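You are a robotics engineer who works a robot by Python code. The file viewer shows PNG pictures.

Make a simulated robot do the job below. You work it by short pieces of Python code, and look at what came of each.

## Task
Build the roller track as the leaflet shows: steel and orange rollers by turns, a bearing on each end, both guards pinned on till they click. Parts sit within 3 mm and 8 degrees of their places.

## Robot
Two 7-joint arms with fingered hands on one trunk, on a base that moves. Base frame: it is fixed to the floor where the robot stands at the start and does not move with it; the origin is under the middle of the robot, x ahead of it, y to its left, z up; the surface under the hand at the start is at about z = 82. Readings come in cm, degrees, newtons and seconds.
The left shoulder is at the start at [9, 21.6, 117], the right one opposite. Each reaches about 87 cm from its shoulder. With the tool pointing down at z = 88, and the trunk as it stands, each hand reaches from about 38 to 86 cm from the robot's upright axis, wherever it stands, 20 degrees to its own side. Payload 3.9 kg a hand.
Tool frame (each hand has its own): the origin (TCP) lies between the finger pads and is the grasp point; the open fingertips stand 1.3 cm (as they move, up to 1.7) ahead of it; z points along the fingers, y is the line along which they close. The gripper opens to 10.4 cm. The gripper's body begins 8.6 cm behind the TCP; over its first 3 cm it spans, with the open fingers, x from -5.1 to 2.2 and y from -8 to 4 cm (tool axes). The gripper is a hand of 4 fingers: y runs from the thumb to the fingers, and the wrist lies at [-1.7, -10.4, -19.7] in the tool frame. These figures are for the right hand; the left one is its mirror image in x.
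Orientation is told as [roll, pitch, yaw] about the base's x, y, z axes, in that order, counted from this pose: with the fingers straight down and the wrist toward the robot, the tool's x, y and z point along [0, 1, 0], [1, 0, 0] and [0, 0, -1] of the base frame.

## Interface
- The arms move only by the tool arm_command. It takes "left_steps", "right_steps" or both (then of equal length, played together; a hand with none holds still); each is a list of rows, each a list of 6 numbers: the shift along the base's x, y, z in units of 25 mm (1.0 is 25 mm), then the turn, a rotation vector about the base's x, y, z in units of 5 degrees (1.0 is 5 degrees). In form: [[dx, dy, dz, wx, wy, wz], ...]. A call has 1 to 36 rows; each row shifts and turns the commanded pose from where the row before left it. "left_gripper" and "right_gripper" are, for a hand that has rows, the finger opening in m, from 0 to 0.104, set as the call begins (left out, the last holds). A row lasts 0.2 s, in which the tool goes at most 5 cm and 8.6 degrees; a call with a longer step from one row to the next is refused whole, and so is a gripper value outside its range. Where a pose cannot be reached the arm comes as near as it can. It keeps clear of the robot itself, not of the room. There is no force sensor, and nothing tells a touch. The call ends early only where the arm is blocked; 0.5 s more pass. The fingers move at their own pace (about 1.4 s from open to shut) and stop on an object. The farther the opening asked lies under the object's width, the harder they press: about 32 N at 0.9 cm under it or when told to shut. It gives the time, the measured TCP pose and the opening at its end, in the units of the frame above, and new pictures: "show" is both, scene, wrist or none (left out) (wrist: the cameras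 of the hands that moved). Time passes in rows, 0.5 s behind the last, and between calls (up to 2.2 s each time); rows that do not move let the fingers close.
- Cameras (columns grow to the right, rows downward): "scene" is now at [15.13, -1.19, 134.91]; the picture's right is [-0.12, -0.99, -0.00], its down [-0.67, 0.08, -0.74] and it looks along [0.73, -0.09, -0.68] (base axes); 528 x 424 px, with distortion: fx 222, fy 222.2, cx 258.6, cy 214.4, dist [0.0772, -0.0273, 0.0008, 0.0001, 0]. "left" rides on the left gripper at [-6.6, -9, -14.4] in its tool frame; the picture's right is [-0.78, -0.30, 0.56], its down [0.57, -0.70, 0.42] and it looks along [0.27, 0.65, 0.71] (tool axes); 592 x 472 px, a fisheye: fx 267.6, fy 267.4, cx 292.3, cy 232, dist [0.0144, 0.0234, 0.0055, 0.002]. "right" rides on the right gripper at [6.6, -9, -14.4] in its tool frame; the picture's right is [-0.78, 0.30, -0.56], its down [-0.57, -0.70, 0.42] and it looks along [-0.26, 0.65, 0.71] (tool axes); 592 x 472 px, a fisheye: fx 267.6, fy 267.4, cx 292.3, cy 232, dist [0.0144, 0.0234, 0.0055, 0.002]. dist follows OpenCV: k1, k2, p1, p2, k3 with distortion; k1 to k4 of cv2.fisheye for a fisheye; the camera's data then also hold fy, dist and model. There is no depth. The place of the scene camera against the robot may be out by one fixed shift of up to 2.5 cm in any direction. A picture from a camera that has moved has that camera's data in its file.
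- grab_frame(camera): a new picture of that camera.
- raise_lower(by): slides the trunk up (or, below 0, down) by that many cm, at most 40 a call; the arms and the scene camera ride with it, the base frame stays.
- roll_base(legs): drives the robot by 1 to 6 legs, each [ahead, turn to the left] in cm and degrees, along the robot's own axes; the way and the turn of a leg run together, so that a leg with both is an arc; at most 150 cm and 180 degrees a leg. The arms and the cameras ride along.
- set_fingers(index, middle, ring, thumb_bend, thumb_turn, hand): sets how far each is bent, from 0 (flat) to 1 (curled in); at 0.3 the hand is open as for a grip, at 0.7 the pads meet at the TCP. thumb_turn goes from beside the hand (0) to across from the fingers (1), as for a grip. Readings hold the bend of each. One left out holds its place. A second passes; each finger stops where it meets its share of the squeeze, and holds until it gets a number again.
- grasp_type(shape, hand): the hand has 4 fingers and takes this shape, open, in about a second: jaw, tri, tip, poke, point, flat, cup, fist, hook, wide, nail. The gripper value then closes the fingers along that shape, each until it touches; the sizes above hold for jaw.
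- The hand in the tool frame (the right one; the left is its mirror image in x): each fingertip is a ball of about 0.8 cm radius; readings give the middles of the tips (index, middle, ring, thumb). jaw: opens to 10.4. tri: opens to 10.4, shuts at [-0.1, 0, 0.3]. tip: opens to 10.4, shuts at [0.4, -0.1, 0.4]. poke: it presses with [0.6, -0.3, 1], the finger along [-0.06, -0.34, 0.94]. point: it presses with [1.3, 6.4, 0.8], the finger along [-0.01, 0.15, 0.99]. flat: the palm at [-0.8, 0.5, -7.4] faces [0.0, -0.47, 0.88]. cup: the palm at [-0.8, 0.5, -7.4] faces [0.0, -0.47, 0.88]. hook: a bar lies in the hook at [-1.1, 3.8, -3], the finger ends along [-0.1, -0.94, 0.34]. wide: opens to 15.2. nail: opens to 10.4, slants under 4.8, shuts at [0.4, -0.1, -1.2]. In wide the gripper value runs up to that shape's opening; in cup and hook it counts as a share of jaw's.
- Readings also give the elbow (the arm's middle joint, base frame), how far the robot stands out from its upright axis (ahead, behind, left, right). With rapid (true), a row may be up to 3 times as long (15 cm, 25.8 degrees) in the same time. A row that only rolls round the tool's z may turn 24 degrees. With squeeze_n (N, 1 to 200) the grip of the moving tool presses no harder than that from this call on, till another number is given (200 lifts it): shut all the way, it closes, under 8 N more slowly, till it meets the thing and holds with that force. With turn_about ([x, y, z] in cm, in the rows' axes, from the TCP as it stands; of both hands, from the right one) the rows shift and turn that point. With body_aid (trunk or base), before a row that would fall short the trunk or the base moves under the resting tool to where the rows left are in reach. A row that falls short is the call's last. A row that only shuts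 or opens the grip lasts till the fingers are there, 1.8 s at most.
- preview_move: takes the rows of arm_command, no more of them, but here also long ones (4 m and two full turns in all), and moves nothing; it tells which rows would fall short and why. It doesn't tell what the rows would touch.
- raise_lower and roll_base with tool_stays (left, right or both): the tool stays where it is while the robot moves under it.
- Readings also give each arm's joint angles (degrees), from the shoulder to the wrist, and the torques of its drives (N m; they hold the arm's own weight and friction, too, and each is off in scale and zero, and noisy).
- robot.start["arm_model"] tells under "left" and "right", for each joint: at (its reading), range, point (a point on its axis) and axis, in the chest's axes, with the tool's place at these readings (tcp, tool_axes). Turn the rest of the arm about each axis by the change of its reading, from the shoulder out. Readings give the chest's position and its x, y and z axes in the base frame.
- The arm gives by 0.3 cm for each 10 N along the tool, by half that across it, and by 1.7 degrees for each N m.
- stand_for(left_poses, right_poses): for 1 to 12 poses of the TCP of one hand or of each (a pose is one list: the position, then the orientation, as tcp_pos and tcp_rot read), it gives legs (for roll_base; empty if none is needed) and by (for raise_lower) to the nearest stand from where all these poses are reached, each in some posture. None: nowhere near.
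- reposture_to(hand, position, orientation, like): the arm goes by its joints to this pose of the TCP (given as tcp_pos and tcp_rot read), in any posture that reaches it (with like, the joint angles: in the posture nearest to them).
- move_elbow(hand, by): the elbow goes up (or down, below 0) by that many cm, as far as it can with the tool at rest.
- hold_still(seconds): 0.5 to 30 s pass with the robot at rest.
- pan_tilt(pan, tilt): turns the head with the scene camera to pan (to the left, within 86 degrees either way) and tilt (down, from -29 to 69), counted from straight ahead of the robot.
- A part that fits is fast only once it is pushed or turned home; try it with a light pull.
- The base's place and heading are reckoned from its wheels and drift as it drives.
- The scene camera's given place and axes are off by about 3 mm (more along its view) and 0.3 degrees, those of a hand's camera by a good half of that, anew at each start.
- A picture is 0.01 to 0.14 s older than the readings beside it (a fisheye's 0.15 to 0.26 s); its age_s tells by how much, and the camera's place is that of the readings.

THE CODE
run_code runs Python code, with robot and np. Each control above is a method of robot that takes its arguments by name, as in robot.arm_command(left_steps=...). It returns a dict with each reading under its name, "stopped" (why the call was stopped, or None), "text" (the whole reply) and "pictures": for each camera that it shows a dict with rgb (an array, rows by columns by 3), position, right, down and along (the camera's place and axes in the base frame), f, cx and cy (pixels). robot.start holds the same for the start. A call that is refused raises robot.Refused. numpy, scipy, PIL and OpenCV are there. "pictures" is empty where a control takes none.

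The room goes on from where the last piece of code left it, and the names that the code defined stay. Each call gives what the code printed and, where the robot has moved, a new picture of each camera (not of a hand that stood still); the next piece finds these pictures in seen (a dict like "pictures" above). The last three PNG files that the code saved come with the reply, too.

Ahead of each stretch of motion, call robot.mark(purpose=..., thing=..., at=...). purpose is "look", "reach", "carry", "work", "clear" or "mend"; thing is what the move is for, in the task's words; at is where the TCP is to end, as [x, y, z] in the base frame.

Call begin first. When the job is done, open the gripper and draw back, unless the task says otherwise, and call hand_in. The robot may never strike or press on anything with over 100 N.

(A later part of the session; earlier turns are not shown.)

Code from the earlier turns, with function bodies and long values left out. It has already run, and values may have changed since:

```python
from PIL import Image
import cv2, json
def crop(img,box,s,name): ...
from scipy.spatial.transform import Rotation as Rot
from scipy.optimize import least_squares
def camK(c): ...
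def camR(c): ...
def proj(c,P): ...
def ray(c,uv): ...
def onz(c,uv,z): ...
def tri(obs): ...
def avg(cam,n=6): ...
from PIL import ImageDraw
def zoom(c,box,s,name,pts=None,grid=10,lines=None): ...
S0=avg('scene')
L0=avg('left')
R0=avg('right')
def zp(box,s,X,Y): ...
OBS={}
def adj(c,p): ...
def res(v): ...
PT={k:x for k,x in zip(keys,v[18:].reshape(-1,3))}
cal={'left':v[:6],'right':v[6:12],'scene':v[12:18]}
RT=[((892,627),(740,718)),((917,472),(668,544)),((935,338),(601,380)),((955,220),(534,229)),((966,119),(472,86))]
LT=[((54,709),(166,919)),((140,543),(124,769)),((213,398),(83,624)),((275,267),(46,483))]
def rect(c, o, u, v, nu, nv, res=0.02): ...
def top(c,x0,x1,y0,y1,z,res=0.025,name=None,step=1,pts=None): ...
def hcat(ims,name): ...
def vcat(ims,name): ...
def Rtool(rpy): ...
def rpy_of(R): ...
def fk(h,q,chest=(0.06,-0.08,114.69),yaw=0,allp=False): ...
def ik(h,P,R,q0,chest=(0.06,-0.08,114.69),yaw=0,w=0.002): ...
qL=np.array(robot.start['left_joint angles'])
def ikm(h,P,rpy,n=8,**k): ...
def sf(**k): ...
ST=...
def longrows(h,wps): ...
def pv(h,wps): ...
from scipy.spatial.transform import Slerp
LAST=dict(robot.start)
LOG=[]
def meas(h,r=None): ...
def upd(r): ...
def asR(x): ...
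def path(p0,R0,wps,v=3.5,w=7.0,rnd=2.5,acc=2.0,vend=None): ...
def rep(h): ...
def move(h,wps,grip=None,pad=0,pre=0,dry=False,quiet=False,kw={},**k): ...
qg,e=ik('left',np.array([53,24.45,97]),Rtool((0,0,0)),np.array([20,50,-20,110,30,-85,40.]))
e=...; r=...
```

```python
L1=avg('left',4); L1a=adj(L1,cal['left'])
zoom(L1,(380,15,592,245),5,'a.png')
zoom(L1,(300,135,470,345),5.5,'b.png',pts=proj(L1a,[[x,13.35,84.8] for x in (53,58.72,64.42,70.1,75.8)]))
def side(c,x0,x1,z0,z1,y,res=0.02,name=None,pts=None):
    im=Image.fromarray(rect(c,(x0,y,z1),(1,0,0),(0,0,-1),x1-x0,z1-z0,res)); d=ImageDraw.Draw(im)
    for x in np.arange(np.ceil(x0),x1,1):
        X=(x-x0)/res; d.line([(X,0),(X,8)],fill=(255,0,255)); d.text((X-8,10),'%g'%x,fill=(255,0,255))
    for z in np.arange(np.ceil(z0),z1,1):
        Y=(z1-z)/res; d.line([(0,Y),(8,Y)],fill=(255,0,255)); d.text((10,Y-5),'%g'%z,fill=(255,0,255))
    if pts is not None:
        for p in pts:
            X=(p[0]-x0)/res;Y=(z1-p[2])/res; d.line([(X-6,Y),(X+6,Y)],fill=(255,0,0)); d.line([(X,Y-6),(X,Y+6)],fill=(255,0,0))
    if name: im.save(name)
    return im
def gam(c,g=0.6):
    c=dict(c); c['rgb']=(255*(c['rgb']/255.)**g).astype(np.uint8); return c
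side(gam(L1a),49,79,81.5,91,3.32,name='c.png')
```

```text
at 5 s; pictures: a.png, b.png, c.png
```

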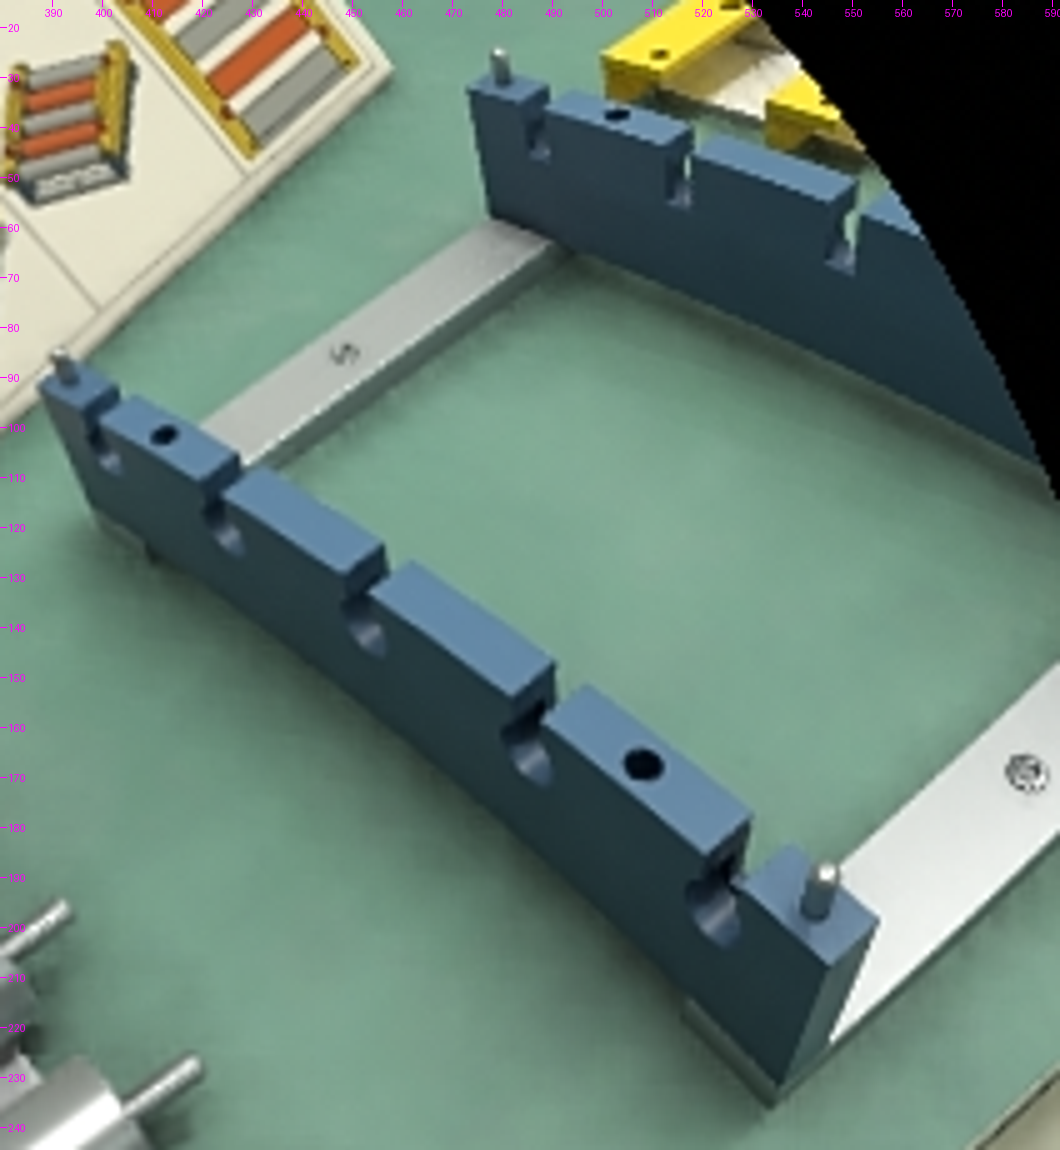

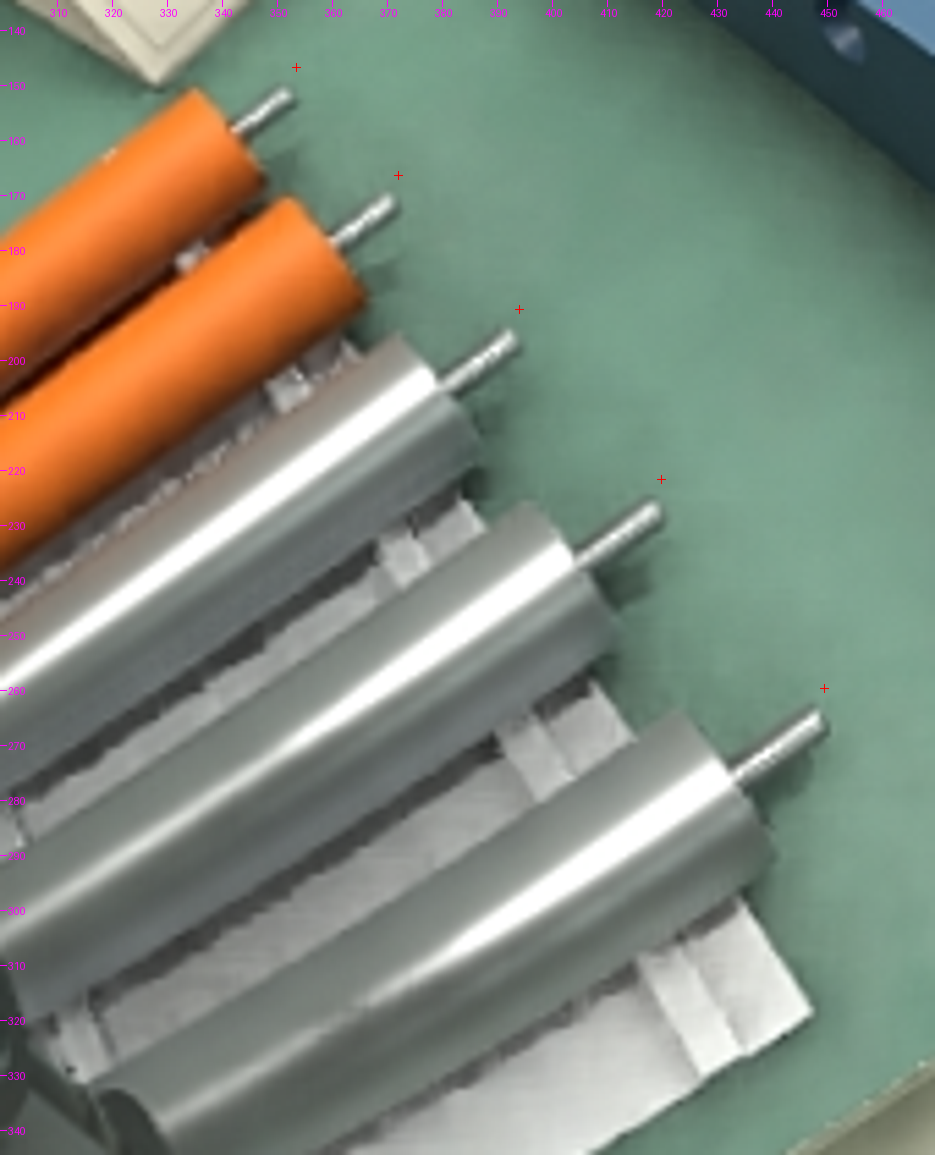

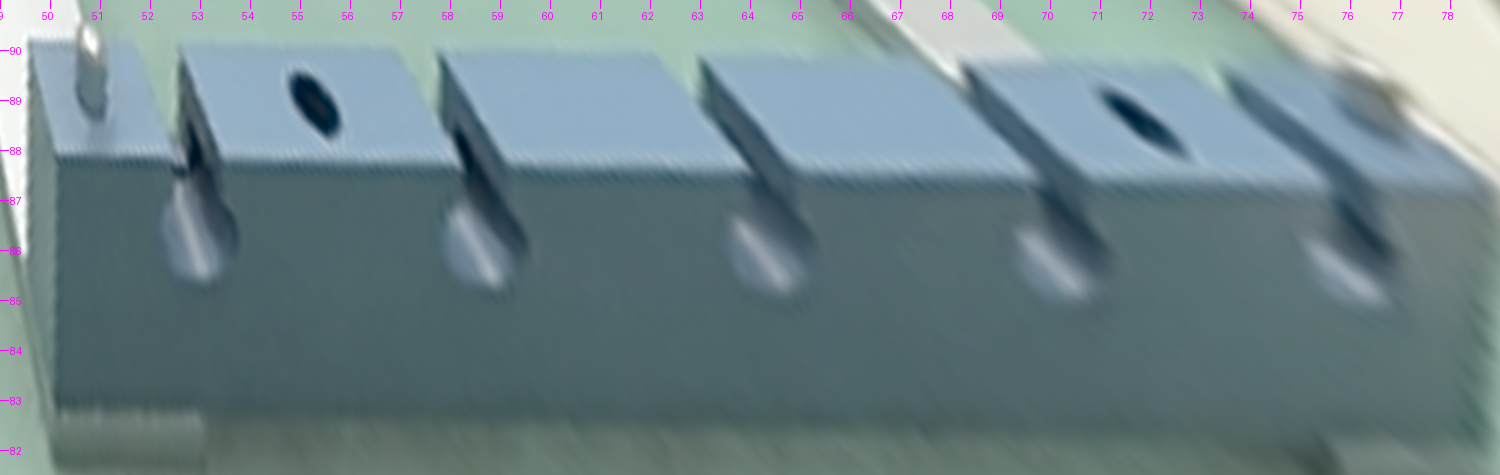

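```python
IM={'L0':('left',L0),'R0':('right',R0),'S0':('scene',S0),'L1':('left',L1)}
OB=[]
for k,o in OBS.items():
    for n,i in (('L','L0'),('R','R0'),('S','S0')): OB.append((i,k,o[n],0.6 if 'dowel' in k else 0.3))
bs=((90,192),9); bl=((245,280),6)
for j,(a,b) in enumerate(RT): OB+= [('S0','rt%d'%j,zp(*bs,*a),.6),('L0','rt%d'%j,zp(*bl,*b),.6)]
for j,(a,b) in enumerate(LT): OB+= [('S0','lt%d'%j,zp(*bs,*a),.8),('L0','lt%d'%j,zp(*bl,*b),.8)]
b=((380,15),5)
for k,XY in {'holeLfar':(164,434),'holeLnear':(643,764),'holeRfar':(617,115),'screwfar':(345,353),'screwnear':(1026,773),'g1a':(660,54)}.items(): OB.append(('L1',k,zp(*b,*XY),.3))
for k,XY in {'dowelLnear':(828,870),'dowelLfar':(60,355),'dowelRfar':(499,53)}.items(): OB.append(('L1',k,zp(*b,*XY),.8))
b=((300,135),5.5)
for j,XY in enumerate([(822,718),(657,510),(515,338),(393,201),(290,95)]): OB.append(('L1','rt%d'%j,zp(*b,*XY),.6))
def BA(sp=0.04,sr=0.08,verbose=True,extra=None):
    global cal,PT,DEL
    ims=list(IM); cams=['left','right','scene']
    cnt={}
    for i,k,uv,s in OB: cnt.setdefault(k,[]).append((i,uv))
    ks=[k for k in cnt if len(cnt[k])>=2]; ki={k:j for j,k in enumerate(ks)}
    X0=np.array([PT[k] if k in PT else tri([(adj(IM[i][1],cal[IM[i][0]]),uv) for i,uv in cnt[k]])[0] for k in ks])
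    by={i:[o for o in OB if o[0]==i and o[1] in ki] for i in ims}
    by={i:(np.array([ki[o[1]] for o in l],int),np.array([o[2] for o in l]).reshape(-1,2),np.array([o[3] for o in l])) for i,l in by.items()}
    n0=18+6*len(ims)
    def res(v):
        X=v[n0:].reshape(-1,3); r=[]
        for j,i in enumerate(ims):
            cn,c=IM[i]; m=v[6*cams.index(cn):][:6]; d=v[18+6*j:][:6]; idx,uv,s=by[i]
            if len(idx): r.append(((proj(adj(c,m+d),X[idx])-uv)/s[:,None]).ravel())
            r+=[d[:3]/sp,d[3:]/sr]
        r+=[v[0:3]/.17,v[3:6]/.17,v[6:9]/.17,v[9:12]/.17,v[12:15]/1.5,v[15:18]/.3]
        if extra: r.append(extra({k:X[j] for k,j in ki.items()}))
        return np.concatenate(r)
    s=least_squares(res,np.r_[cal['left'],cal['right'],cal['scene'],np.zeros(6*len(ims)),X0.ravel()],loss='soft_l1',f_scale=2)
    v=s.x; cal={c:v[6*j:6*j+6] for j,c in enumerate(cams)}; DEL={i:v[18+6*j:][:6] for j,i in enumerate(ims)}
    PT.update({k:v[n0:].reshape(-1,3)[j] for k,j in ki.items()})
    if verbose:
        print('cost',round(s.cost,1),'n',len(s.fun)-len(v))
        for c in cams: print(c,np.round(cal[c],2))
        for i in ims:
            idx,uv,sg=by[i]
            e=proj(CA(i),v[n0:].reshape(-1,3)[idx])-uv if len(idx) else np.zeros((1,2))
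            print(i,np.round(DEL[i],2),'rms',np.round(np.sqrt((e**2).mean()),2),[ (ks[a],np.round(b,1).tolist()) for a,b in zip(idx,e) if np.abs(b).max()>1.0])
def CA(i): return adj(IM[i][1],cal[IM[i][0]]+DEL[i])
BA()
for k in PT: print(k,np.round(PT[k],2),end='; ')
print(L1['position'],L1['right'],L1['down'],L1['along'])
```

```text
cost 22.4 n 118
left [-0.14  0.1  -0.05 -0.04  0.09 -0.11]
right [ 0.11  0.08  0.12  0.05 -0.04  0.02]
scene [-0.89  0.42  1.39  0.32  0.01  0.47]
L0 [-0.01  0.01 -0.    0.09  0.03  0.12] rms 0.15 []
R0 [ 0.01  0.    0.01  0.01 -0.01  0.  ] rms 0.13 []
S0 [-0.    0.    0.    0.02  0.    0.03] rms 0.18 []
L1 [-0.   -0.01  0.   -0.11 -0.01 -0.17] rms 0.2 []
holeLfar [72.78  2.91 87.9 ]; holeLnear [55.79  2.87 88.03]; holeRfar [ 72.76 -17.21  87.94]; holeRnear [ 55.78 -17.24  88.09]; screwfar [76.9  -7.15 82.66]; screwnear [51.66 -7.19 82.9 ]; dowelLnear [51.16  2.8  89.22]; dowelRnear [ 51.13 -17.21  89.28]; dowelRfar [ 77.39 -17.24  88.94]; dowelLfar [77.52  2.89 88.82]; g1a [ 77.91 -26.31  84.76]; g1b [ 77.84 -30.95  84.81]; g1c [ 77.82 -47.84  84.87]; g1d [ 77.91 -52.58  84.81]; g2a [ 70.78 -26.3   84.87]; g2b [ 70.77 -30.92  84.87]; g2c [ 70.82 -47.9   84.8 ]; g2d [ 70.75 -52.52  84.89]; b1 [ 56.46 -30.12  84.02]; b2 [ 56.46 -34.75  83.98]; b6 [ 51.81 -30.11  84.02]; pin1 [ 63.23 -32.4   85.34]; pin2 [ 63.22 -37.01  85.35]; pin3 [ 63.21 -41.59  85.37]; traycorner [ 58.63 -27.8   82.2 ]; traycorner2 [ 49.62 -27.78  82.25]; blockc [ 64.8  -30.31  83.81]; rt0 [52.88 13.81 84.16]; rt1 [58.81 13.84 83.92]; rt2 [64.67 13.82 83.87]; rt3 [70.45 13.84 83.93]; rt4 [76.42 13.94 83.71]; lt0 [53.14 36.5  83.89]; lt1 [58.92 36.46 83.87]; lt2 [64.72 36.45 83.92]; lt3 [70.6  36.41 84.03]; [ 44.02  17.83 112.31] [-0.2945 -0.7784 -0.5545] [-0.7012  0.5702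 -0.428 ] [ 0.6492  0.2627 -0.7138]
at 5 s; pictures: none, as the robot has not moved
```

```python
def lvl(P):
    r=[]
    for grp in (['holeLfar','holeLnear','holeRfar','holeRnear'],['g1a','g1b','g1c','g1d','g2a','g2b','g2c','g2d'],['screwfar','screwnear'],['b1','b2','b6'],['pin1','pin2','pin3'],['rt%d'%j for j in range(5)]+['lt%d'%j for j in range(4)]):
        z=np.array([P[k][2] for k in grp]); r+=list((z-z.mean())/.02)
    a,b,c,d=[P[k] for k in ['holeLfar','holeLnear','holeRfar','holeRnear']]
    r+=list((a-b-c+d)/.01); r.append(np.dot(a-b,a-c)/20/.01)
    return np.array(r)
for sp,sr,ex in((.02,.02,None),(.02,.02,lvl),(.1,.3,lvl)):
    BA(sp,sr,extra=ex)
    for k in ['holeLfar','holeLnear','holeRfar','holeRnear','traycorner','g1a','g1d','rt0','lt0','rt4']: print(k,np.round(PT[k],2),end='; ')
    print('\n')
```

```text
cost 30.3 n 118
left [-0.14  0.08 -0.08 -0.04  0.16 -0.14]
right [ 0.08  0.07  0.14  0.07 -0.07 -0.07]
scene [-0.94  0.38  1.41  0.34 -0.01  0.43]
L0 [-0.    0.   -0.    0.01  0.01  0.02] rms 0.21 []
R0 [ 0.  0.  0.  0. -0. -0.] rms 0.15 []
S0 [-0.  0.  0.  0. -0.  0.] rms 0.21 []
L1 [ 0.   -0.   -0.   -0.01 -0.   -0.02] rms 0.34 []
holeLfar [72.88  2.94 87.88]; holeLnear [55.83  2.89 88.06]; holeRfar [ 72.84 -17.2   87.93]; holeRnear [ 55.81 -17.21  88.11]; traycorner [ 58.64 -27.76  82.21]; g1a [ 77.98 -26.3   84.75]; g1d [ 77.85 -52.54  84.83]; rt0 [52.9  13.82 84.2 ]; lt0 [53.28 36.59 83.88]; rt4 [76.6  13.99 83.59]; 

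cost 38.5 n 151
left [-0.17  0.13 -0.06 -0.21  0.26 -0.03]
right [ 0.13  0.08  0.15 -0.1  -0.11 -0.06]
scene [-0.92  0.57  1.44  0.08  0.04  0.44]
L0 [-0.    0.   -0.    0.01  0.01  0.02] rms 0.22 [('rt0', [1.0, 0.2])]
R0 [ 0.  0.  0. -0. -0. -0.] rms 0.16 []
S0 [-0.  0.  0.  0.  0.  0.] rms 0.22 []
L1 [ 0.   -0.    0.   -0.02 -0.   -0.02] rms 0.41 []
holeLfar [72.95  2.95 88.04]; holeLnear [55.95  2.92 88.04]; holeRfar [ 72.98 -17.18  88.03]; holeRnear [ 55.98 -17.2   88.04]; traycorner [ 58.83 -27.77  82.18]; g1a [ 78.1  -26.27  84.91]; g1d [ 78.05 -52.55  84.91]; rt0 [53.11 13.85 83.87]; lt0 [53.39 36.61 83.87]; rt4 [76.59 14.01 83.87]; 

cost 16.3 n 151
left [-0.1   0.07 -0.05 -0.1   0.06 -0.06]
right [ 0.08  0.05  0.09 -0.01 -0.02 -0.01]
scene [-0.88  0.43  1.51  0.1  -0.    0.23]
L0 [-0.04  0.06 -0.02  0.07  0.07  0.1 ] rms 0.14 []
R0 [ 0.03  0.02  0.03 -0.04 -0.05 -0.02] rms 0.13 []
S0 [-0.    0.    0.01  0.1  -0.    0.23] rms 0.16 []
L1 [ 0.01 -0.03  0.   -0.45  0.13 -0.32] rms 0.16 []
holeLfar [72.68  2.83 88.21]; holeLnear [55.82  2.84 88.22]; holeRfar [ 72.67 -17.21  88.21]; holeRnear [ 55.82 -17.21  88.21]; traycorner [ 58.65 -27.74  82.41]; g1a [ 77.76 -26.25  85.08]; g1d [ 77.81 -52.39  85.08]; rt0 [53.01 13.73 84.23]; lt0 [53.15 36.21 84.23]; rt4 [76.21 13.77 84.23];
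at 5 s; pictures: none, as the robot has not moved
```

```python
r=move('left',[((53.05,25.1,89),(0,0,0))],grip=4.6,v=2.5)
print(r['left_fingertips'],r['left_bend'])
L2=avg('left',3); S2=avg('scene',3)
L2a=adj(L2,cal['left']+DEL['L1'])
zoom(L2,(200,90,480,370),4,'a.png',pts=proj(L2a,[PT['rt%d'%j] for j in range(5)]))
zoom(L2,(380,0,592,170),5,'b.png',pts=proj(L2a,[PT[k] for k in PT if k[:4] in('hole','dowe','scre')]))
zoom(S2,(60,180,210,300),7,'c.png')
```

```text
left t 6.9 tcp [52.96 24.99 89.02] [-0.1, -0.1, -0.1] err [-0.09 -0.11  0.02] [-0.1 -0.1 -0.1] w 4.54 stopped None
[[-0.85, 2.83, 0.34], [1.13, 2.86, 0.36], [3.01, -0.7, -5.49], [0.02, -3.2, 0.34]] [0.53, 0.53, 0.95, 0.52, 1.0]
at 7 s; pictures: scene, left, a.png, b.png, c.png
```

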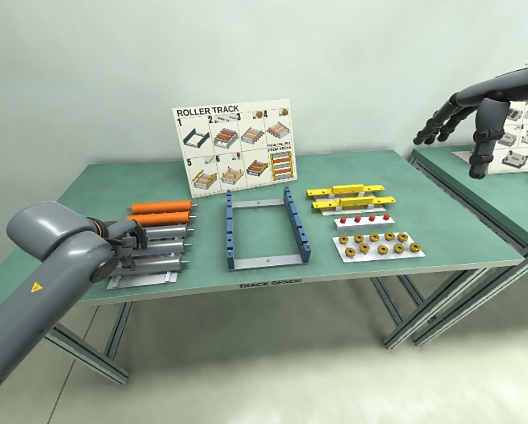

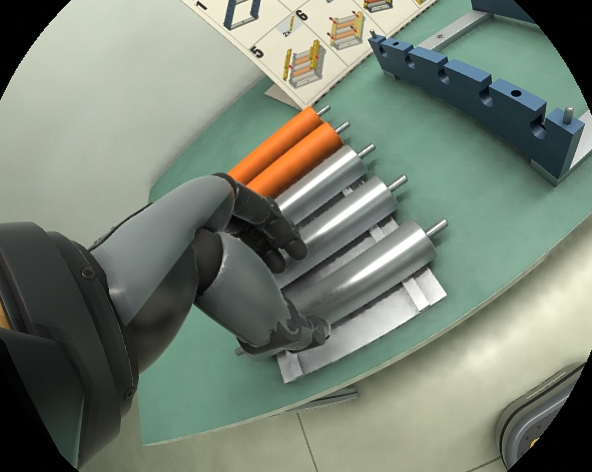

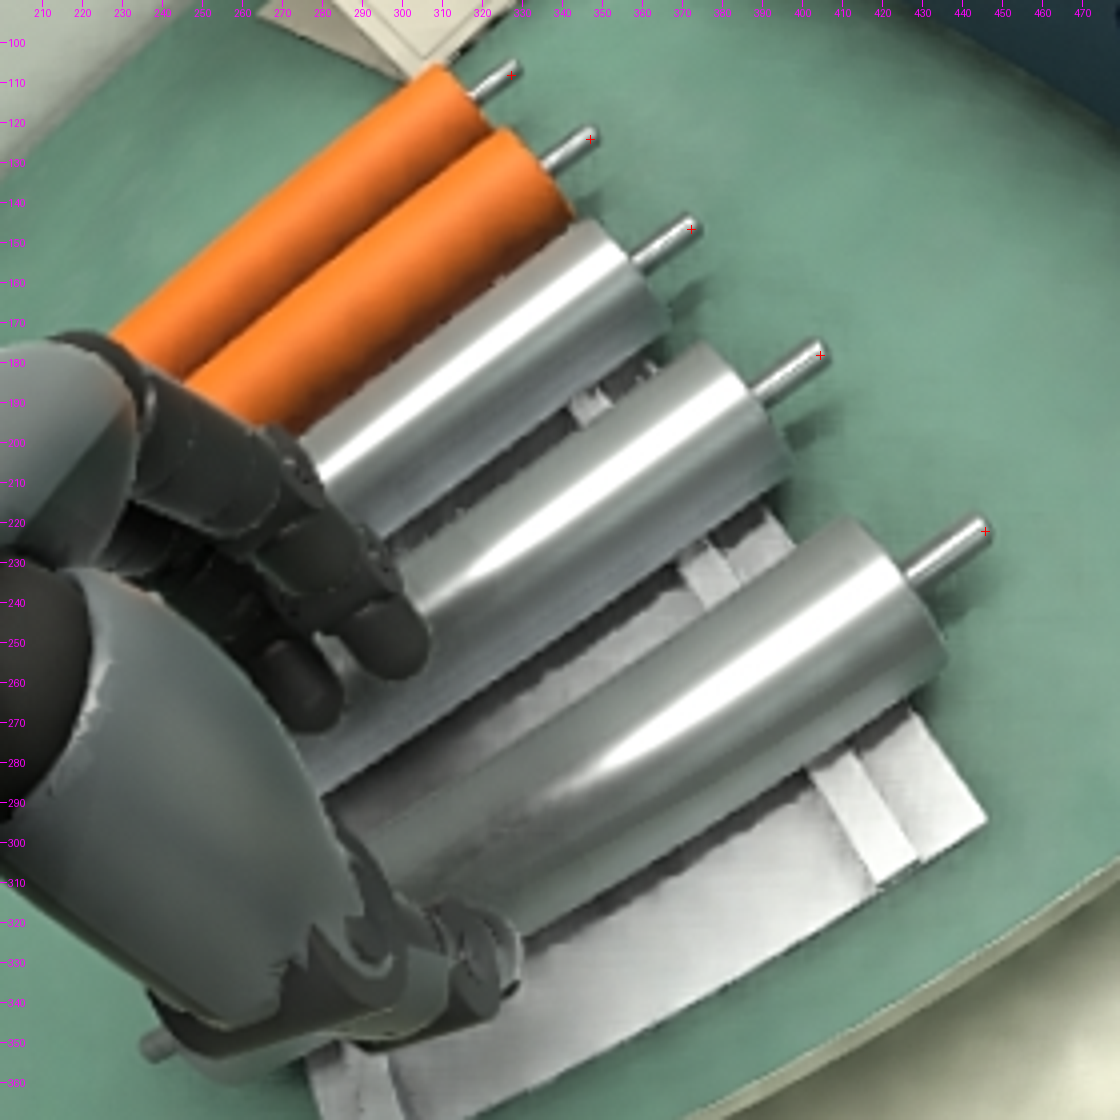

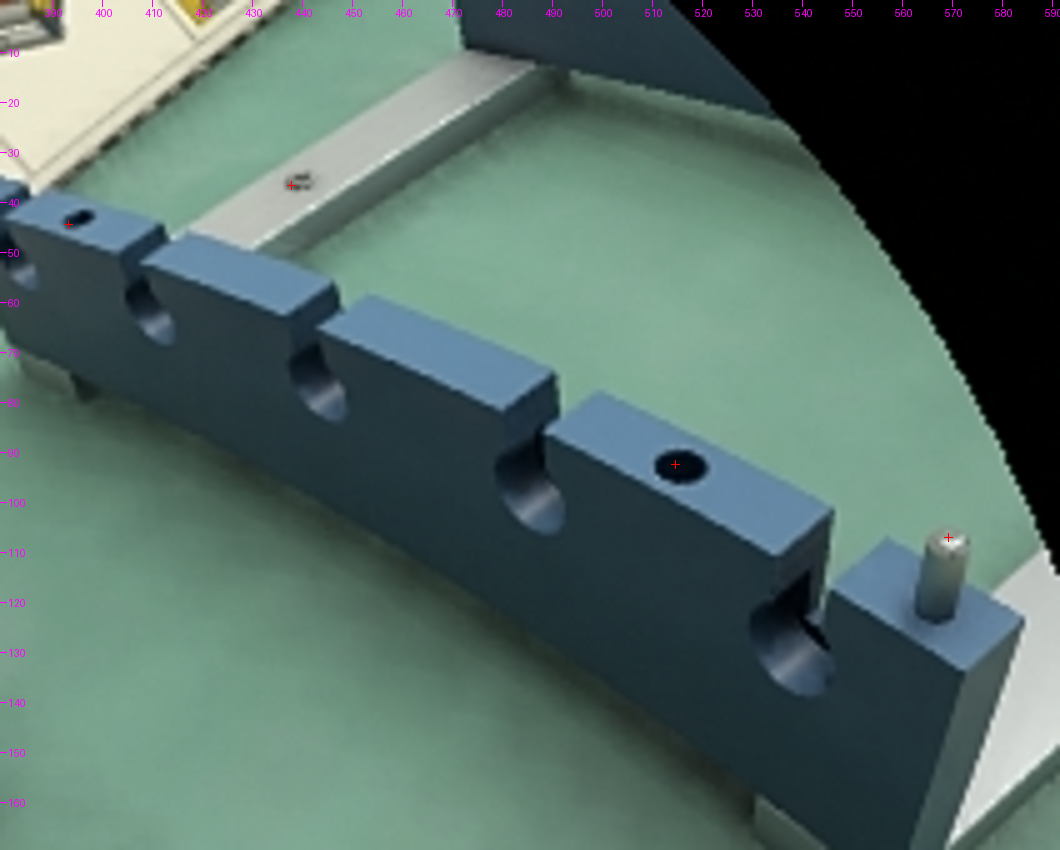

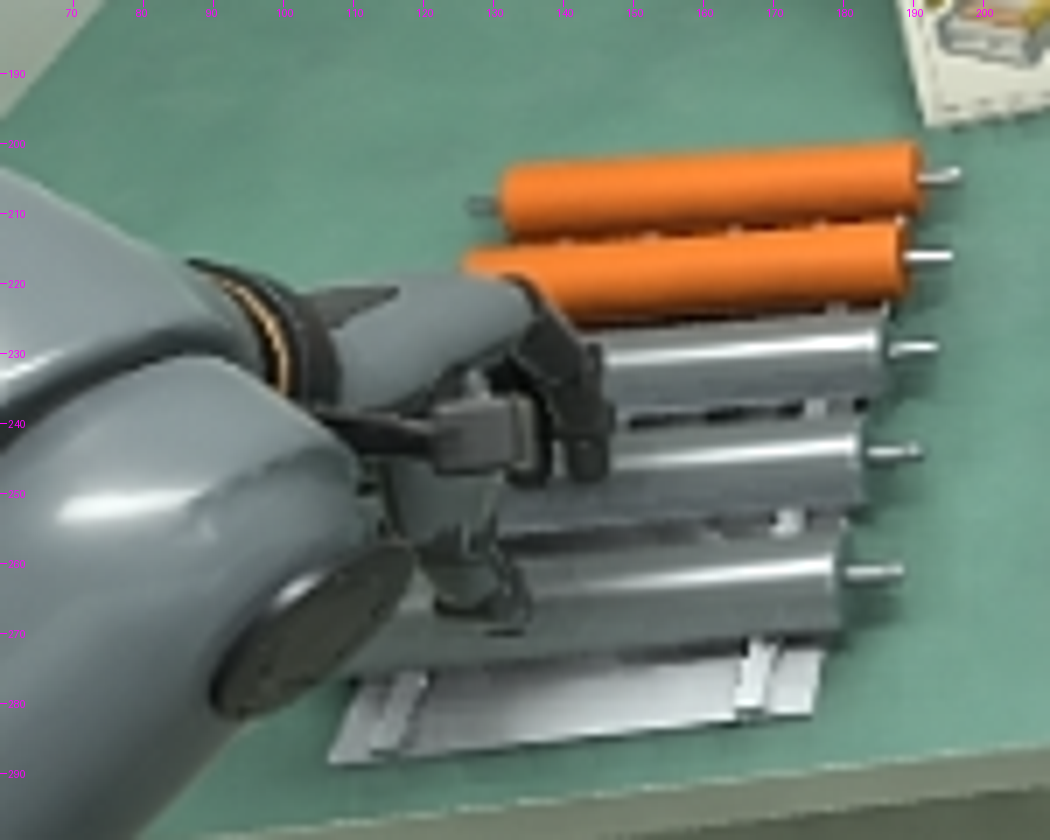

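```python
IM['L2']=('left',L2)
b=((380,0),5)
for k,XY in {'holeLfar':(79,217),'holeLnear':(680,467),'screwfar':(299,181)}.items(): OB.append(('L2',k,zp(*b,*XY),.3))
OB.append(('L2','dowelLnear',zp(*b,950,538),1.0))
# top corners of left rail: o=outer,i=inner ; n=near end
C2={'Lno':(965,670),'Lni':(1025,620),'L0no':(831,591),'L0ni':(889,537),'L0fo':(778,555),'L0fi':(833,510),'L1no':(543,431),'L1ni':(600,391),'L1fo':(503,410),'L1fi':(556,373),'L2no':(316,327),'L2ni':(370,294),'L2fo':(286,316),'L2fi':(337,283),'L3no':(140,262),'L3ni':(187,232),'L3fo':(117,252),'L3fi':(165,225)}
for k,XY in C2.items(): OB.append(('L2',k,zp(*b,*XY),.4))
b=((380,15),5)
C1={'Lno':(829,964),'Lni':(879,918),'L0no':(743,887),'L0ni':(793,843),'L0fo':(704,855),'L0fi':(753,815),'L1no':(541,719),'L1ni':(587,684),'L1fo':(510,696),'L1fi':(555,662),'L2no':(368,594),'L2ni':(411,560),'L2fo':(343,575),'L2fi':(385,545),'L3no':(222,497),'L3ni':(261,467),'L3fo':(202,483),'L3fi':(240,455)}
for k,XY in C1.items(): OB.append(('L1',k,zp(*b,*XY),.4))
b=((200,90),4)
for j,XY in enumerate([(983,527),(822,351),(694,224),(592,134),(516,68)]): OB.append(('L2','rt%d'%j,zp(*b,*XY),.6))
OB.append(('L2','lt0',zp(*b,150,1049),.8))
OB+=[('L2','rackc',zp(*b,988,819),.4),('L1','rackc',zp((300,135),5.5,813,1013),.4),('L0','rackc',zp((245,280),6,725,874),.4),('S0','rackc',zp((90,192),9,774,809),.5)]
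def lvl2(P):
    z=np.array([P[k][2] for k in C2])-P['holeLnear'][2]
    return np.r_[lvl(P),z/.02]
for sp,sr in((.02,.03),(.1,.3)):
    BA(sp,sr,extra=lvl2)
    for k in ['holeLfar','holeLnear','holeRfar','holeRnear','traycorner','rackc','rt0','lt0','rt4']+list(C2): print(k,np.round(PT[k],2),end='; ')
    print('\n')
def tipsW(h,r=None):
    r=r or LAST; p,R=meas(h,r); return p+np.array(r[h+'_fingertips'])@R.T
print(proj(adj(L2,cal['left']),tipsW('left')),proj(L2,tipsW('left')))
def circ(c,p,rad):
    d=p-c['position'];d/=np.linalg.norm(d);a=np.cross(d,[0,0,1.]);a/=np.linalg.norm(a);b_=np.cross(d,a);t=np.linspace(0,2*np.pi,40)[:,None]
    return proj(c,p+rad*(np.cos(t)*a+np.sin(t)*b_))
zoom(gam(L2),(255,215,345,360),7,'a.png',lines=[circ(adj(L2,cal['left']),p,.8) for p in tipsW('left')[[0,1,3]]])
```

```text
cost 67.1 n 212
left [-0.18  0.1  -0.04 -0.1   0.09 -0.05]
right [ 0.12  0.11  0.12 -0.01 -0.11 -0.04]
scene [-0.93  0.53  1.47  0.15 -0.05  0.43]
L0 [0.   0.   0.   0.01 0.01 0.03] rms 0.2 []
R0 [ 0.  0.  0. -0. -0. -0.] rms 0.14 []
S0 [-0.  0.  0.  0. -0.  0.] rms 0.19 []
L1 [ 0.01 -0.01  0.01 -0.24 -0.01 -0.15] rms 0.32 []
L2 [-0.01  0.01 -0.01  0.06  0.    0.03] rms 0.24 []
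holeLfar [72.8   2.83 88.07]; holeLnear [55.88  2.84 88.07]; holeRfar [ 72.79 -17.26  88.08]; holeRnear [ 55.87 -17.25  88.07]; traycorner [ 58.69 -27.81  82.27]; rackc [48.74 16.9  82.23]; rt0 [53.07 13.79 84.02]; lt0 [53.21 36.19 84.02]; rt4 [76.37 13.83 84.02]; Lno [50.26  3.5  88.07]; Lni [50.25  2.05 88.06]; L0no [52.5   3.55 88.06]; L0ni [52.54  2.03 88.07]; L0fo [53.5   3.53 88.07]; L0fi [53.5   2.11 88.07]; L1no [58.2   3.54 88.07]; L1ni [58.16  2.08 88.07]; L1fo [59.13  3.53 88.07]; L1fi [59.1   2.13 88.07]; L2no [63.81  3.58 88.07]; L2ni [63.79  2.09 88.07]; L2fo [64.7   3.57 88.07]; L2fi [64.66  2.14 88.07]; L3no [69.37  3.62 88.07]; L3ni [69.38  2.16 88.07]; L3fo [70.27  3.58 88.07]; L3fi [70.2   2.17 88.07]; 

cost 25.5 n 212
left [-0.14  0.09 -0.03 -0.07  0.06 -0.05]
right [ 0.11  0.08  0.1  -0.   -0.03 -0.  ]
scene [-0.93  0.51  1.47  0.09 -0.03  0.23]
L0 [-0.01  0.05  0.01 -0.03  0.05  0.11] rms 0.17 []
R0 [ 0.04  0.03  0.03 -0.   -0.1  -0.01] rms 0.14 []
S0 [-0.    0.    0.01  0.09 -0.03  0.23] rms 0.17 []
L1 [ 0.04 -0.02  0.02 -0.44  0.18 -0.37] rms 0.16 []
L2 [-0.08  0.01 -0.04  0.17 -0.03  0.05] rms 0.17 []
holeLfar [72.8   2.82 88.05]; holeLnear [55.89  2.83 88.05]; holeRfar [ 72.79 -17.29  88.05]; holeRnear [ 55.88 -17.27  88.05]; traycorner [ 58.72 -27.85  82.22]; rackc [48.77 16.91 82.1 ]; rt0 [53.1  13.78 83.97]; lt0 [53.19 36.23 83.97]; rt4 [76.43 13.82 83.97]; Lno [50.27  3.5  88.05]; Lni [50.25  2.05 88.04]; L0no [52.51  3.55 88.04]; L0ni [52.55  2.02 88.05]; L0fo [53.52  3.52 88.05]; L0fi [53.51  2.1  88.05]; L1no [58.22  3.53 88.04]; L1ni [58.18  2.08 88.05]; L1fo [59.15  3.52 88.05]; L1fi [59.12  2.12 88.05]; L2no [63.84  3.56 88.05]; L2ni [63.81  2.08 88.05]; L2fo [64.73  3.55 88.05]; L2fi [64.68  2.13 88.05]; L3no [69.4   3.6  88.05]; L3ni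 [69.41  2.14 88.05]; L3fo [70.3   3.56 88.05]; L3fi [70.23  2.15 88.04]; 

[[297.23991674 248.95809495]
 [276.92851069 263.17053021]
 [206.13234894 293.59729852]
 [315.92702269 327.49572972]] [[295.07146894 249.88678598]
 [274.78383956 264.04913897]
 [203.38839148 294.79422712]
 [313.38439263 328.74547668]]
at 7 s; pictures: a.png
```

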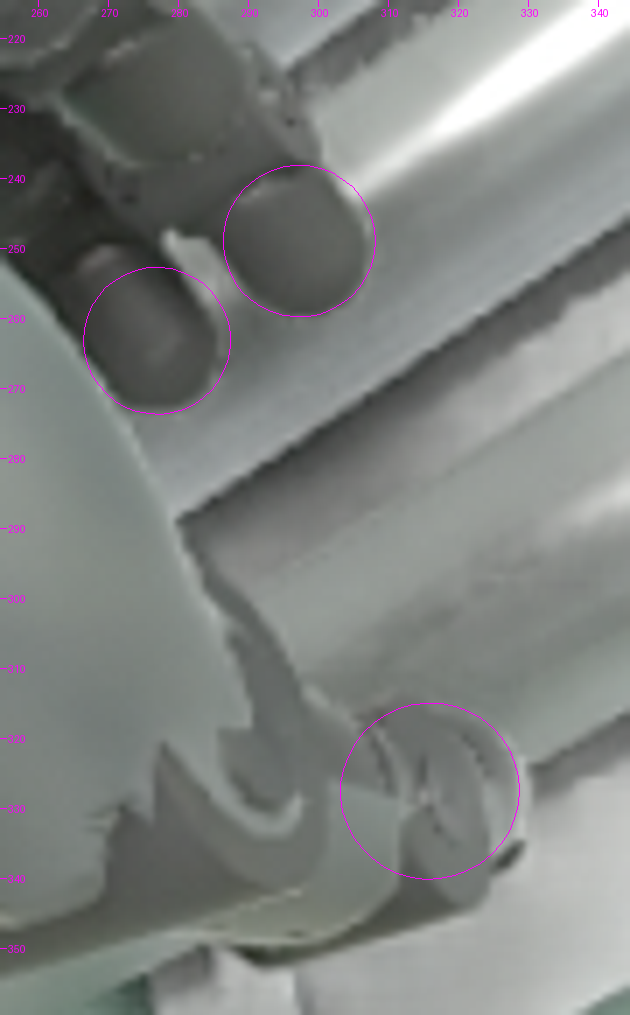

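```python
def shiftpx(a,b,box):
    x0,y0,x1,y1=box
    A=cv2.cvtColor(a['rgb'][y0:y1,x0:x1],cv2.COLOR_RGB2GRAY).astype(np.float32);B=cv2.cvtColor(b['rgb'][y0:y1,x0:x1],cv2.COLOR_RGB2GRAY).astype(np.float32)
    W=np.eye(2,3,dtype=np.float32); cc,W=cv2.findTransformECC(A,B,W,cv2.MOTION_TRANSLATION); return np.round(W[:,2],2),round(cc,3)
print(shiftpx(L2,seen['left'],(330,20,560,260)),seen['left']['position'],L2['position'],seen['left']['along'],L2['along'])
r=move('left',[((53.33,25.08,84.25),(0,0,0))],grip=4.2,v=1.5,pre=0)
print(r['left_fingertips'])
L3=avg('left',2)
r=move('left',[],grip=0,pad=1,kw=dict(squeeze_n=18))
print(r['left_fingertips'],r['left_bend'])
L4=avg('left',2)
hcat([Image.fromarray(c['rgb']).crop((220,120,480,380)).resize((780,780),Image.BICUBIC) for c in(L3,L4)],'a.png')
```

```text
(array([ 0.01, -0.  ], dtype=float32), 1.0) [ 44.    18.39 103.39] [ 44.    18.39 103.39] [ 0.6497  0.262  -0.7136] [ 0.6497  0.262  -0.7136]
left t 8.6 tcp [53.24 25.03 85.49] [0.2, -2.4, -0.2] err [-0.09 -0.05  1.24] [ 0.2 -2.4 -0.2] w 4.13 stopped None
[[-0.93, 2.83, 0.33], [1.14, 2.49, 0.3], [2.97, -0.68, -5.36], [0.01, -2.99, 0.24]]
left t 9.5 tcp [53.32 25.08 85.06] [0.2, -1.3, 0.0] err [-0.01  0.    0.81] [ 0.2 -1.3  0. ] w 3.26 stopped None
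[[-0.89, 2.08, 0.38], [1.14, 2.01, 0.27], [2.97, -0.68, -5.36], [-0.01, -2.88, 0.31]] [0.6, 0.62, 0.95, 0.55, 1.0]
at 9 s; pictures: scene, left, a.png
```

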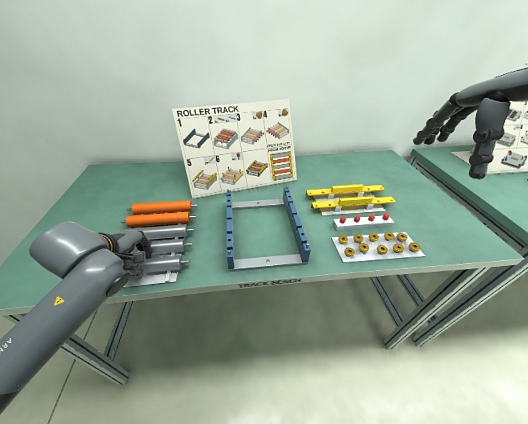

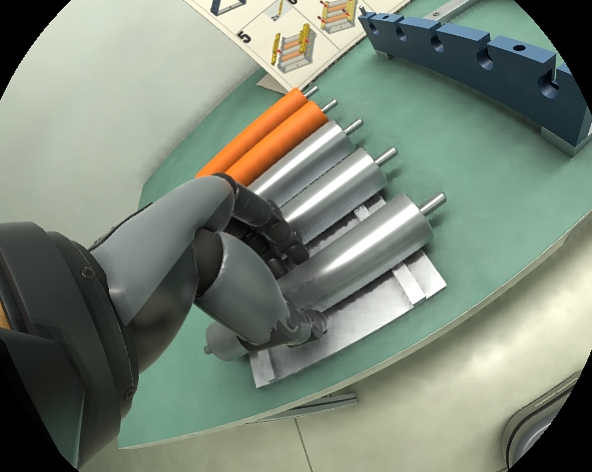

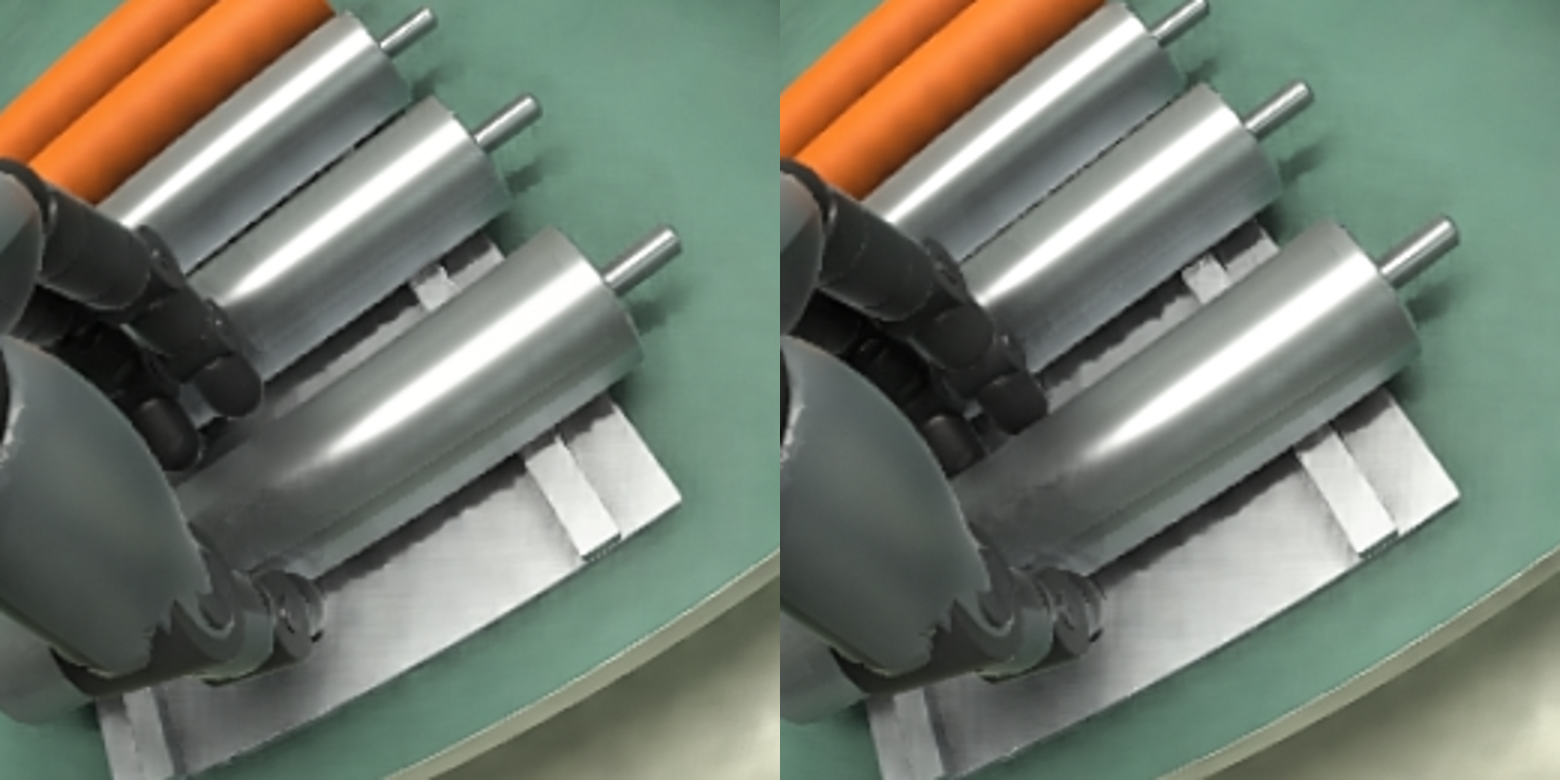

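```python
def toolcam(c,h,r=None,d=None):
    # camera expressed in tool frame
    p,R=meas(h,r); a=adj(c,cal[h]+(0 if d is None else d)); o=dict(a)
    o['position']=R.T@(a['position']-p)
    for k in('right','down','along'): o[k]=R.T@a[k]
    return o
T4=toolcam(L4,'left'); TCL={k:T4[k] for k in('position','right','down','along')}; print(TCL)
def tc(c,h): 
    o=dict(c); o.update(TCL if h=='left' else TCR); return o
def prof(c,x,name=None,pts=None):
    res=.02; im=Image.fromarray(rect(gam(c),(x,-8,-9),(0,1,0),(0,0,1),16,12,res)); d=ImageDraw.Draw(im)
    for y in range(-7,8): X=(y+8)/res; d.line([(X,0),(X,8)],fill=(255,0,255)); d.text((X-4,10),str(y),fill=(255,0,255))
    for z in range(-8,3): Y=(z+9)/res; d.line([(0,Y),(8,Y)],fill=(255,0,255)); d.text((10,Y-5),str(z),fill=(255,0,255))
    return im
hcat([prof(tc(L4,'left'),-1.0),prof(tc(L2,'left'),-1.0)],'a.png')
zoom(gam(L4),(180,160,350,370),6,'b.png')
Rn=avg('right',3); zoom(gam(Rn),(0,0,200,200),5,'c.png')
print(LAST['left_joint torques'])
```

```text
{'position': array([ -6.49044124,  -8.89323025, -14.4196893 ]), 'right': array([-0.77653602, -0.29514632,  0.55671394]), 'down': array([ 0.57205331, -0.70069984,  0.42629922]), 'along': array([0.26434286, 0.64961783, 0.71285311])}
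[4.76, 4.41, 3.57, 4.07, -0.04, -0.04, 0.15]
at 9 s; pictures: a.png, b.png, c.png
```

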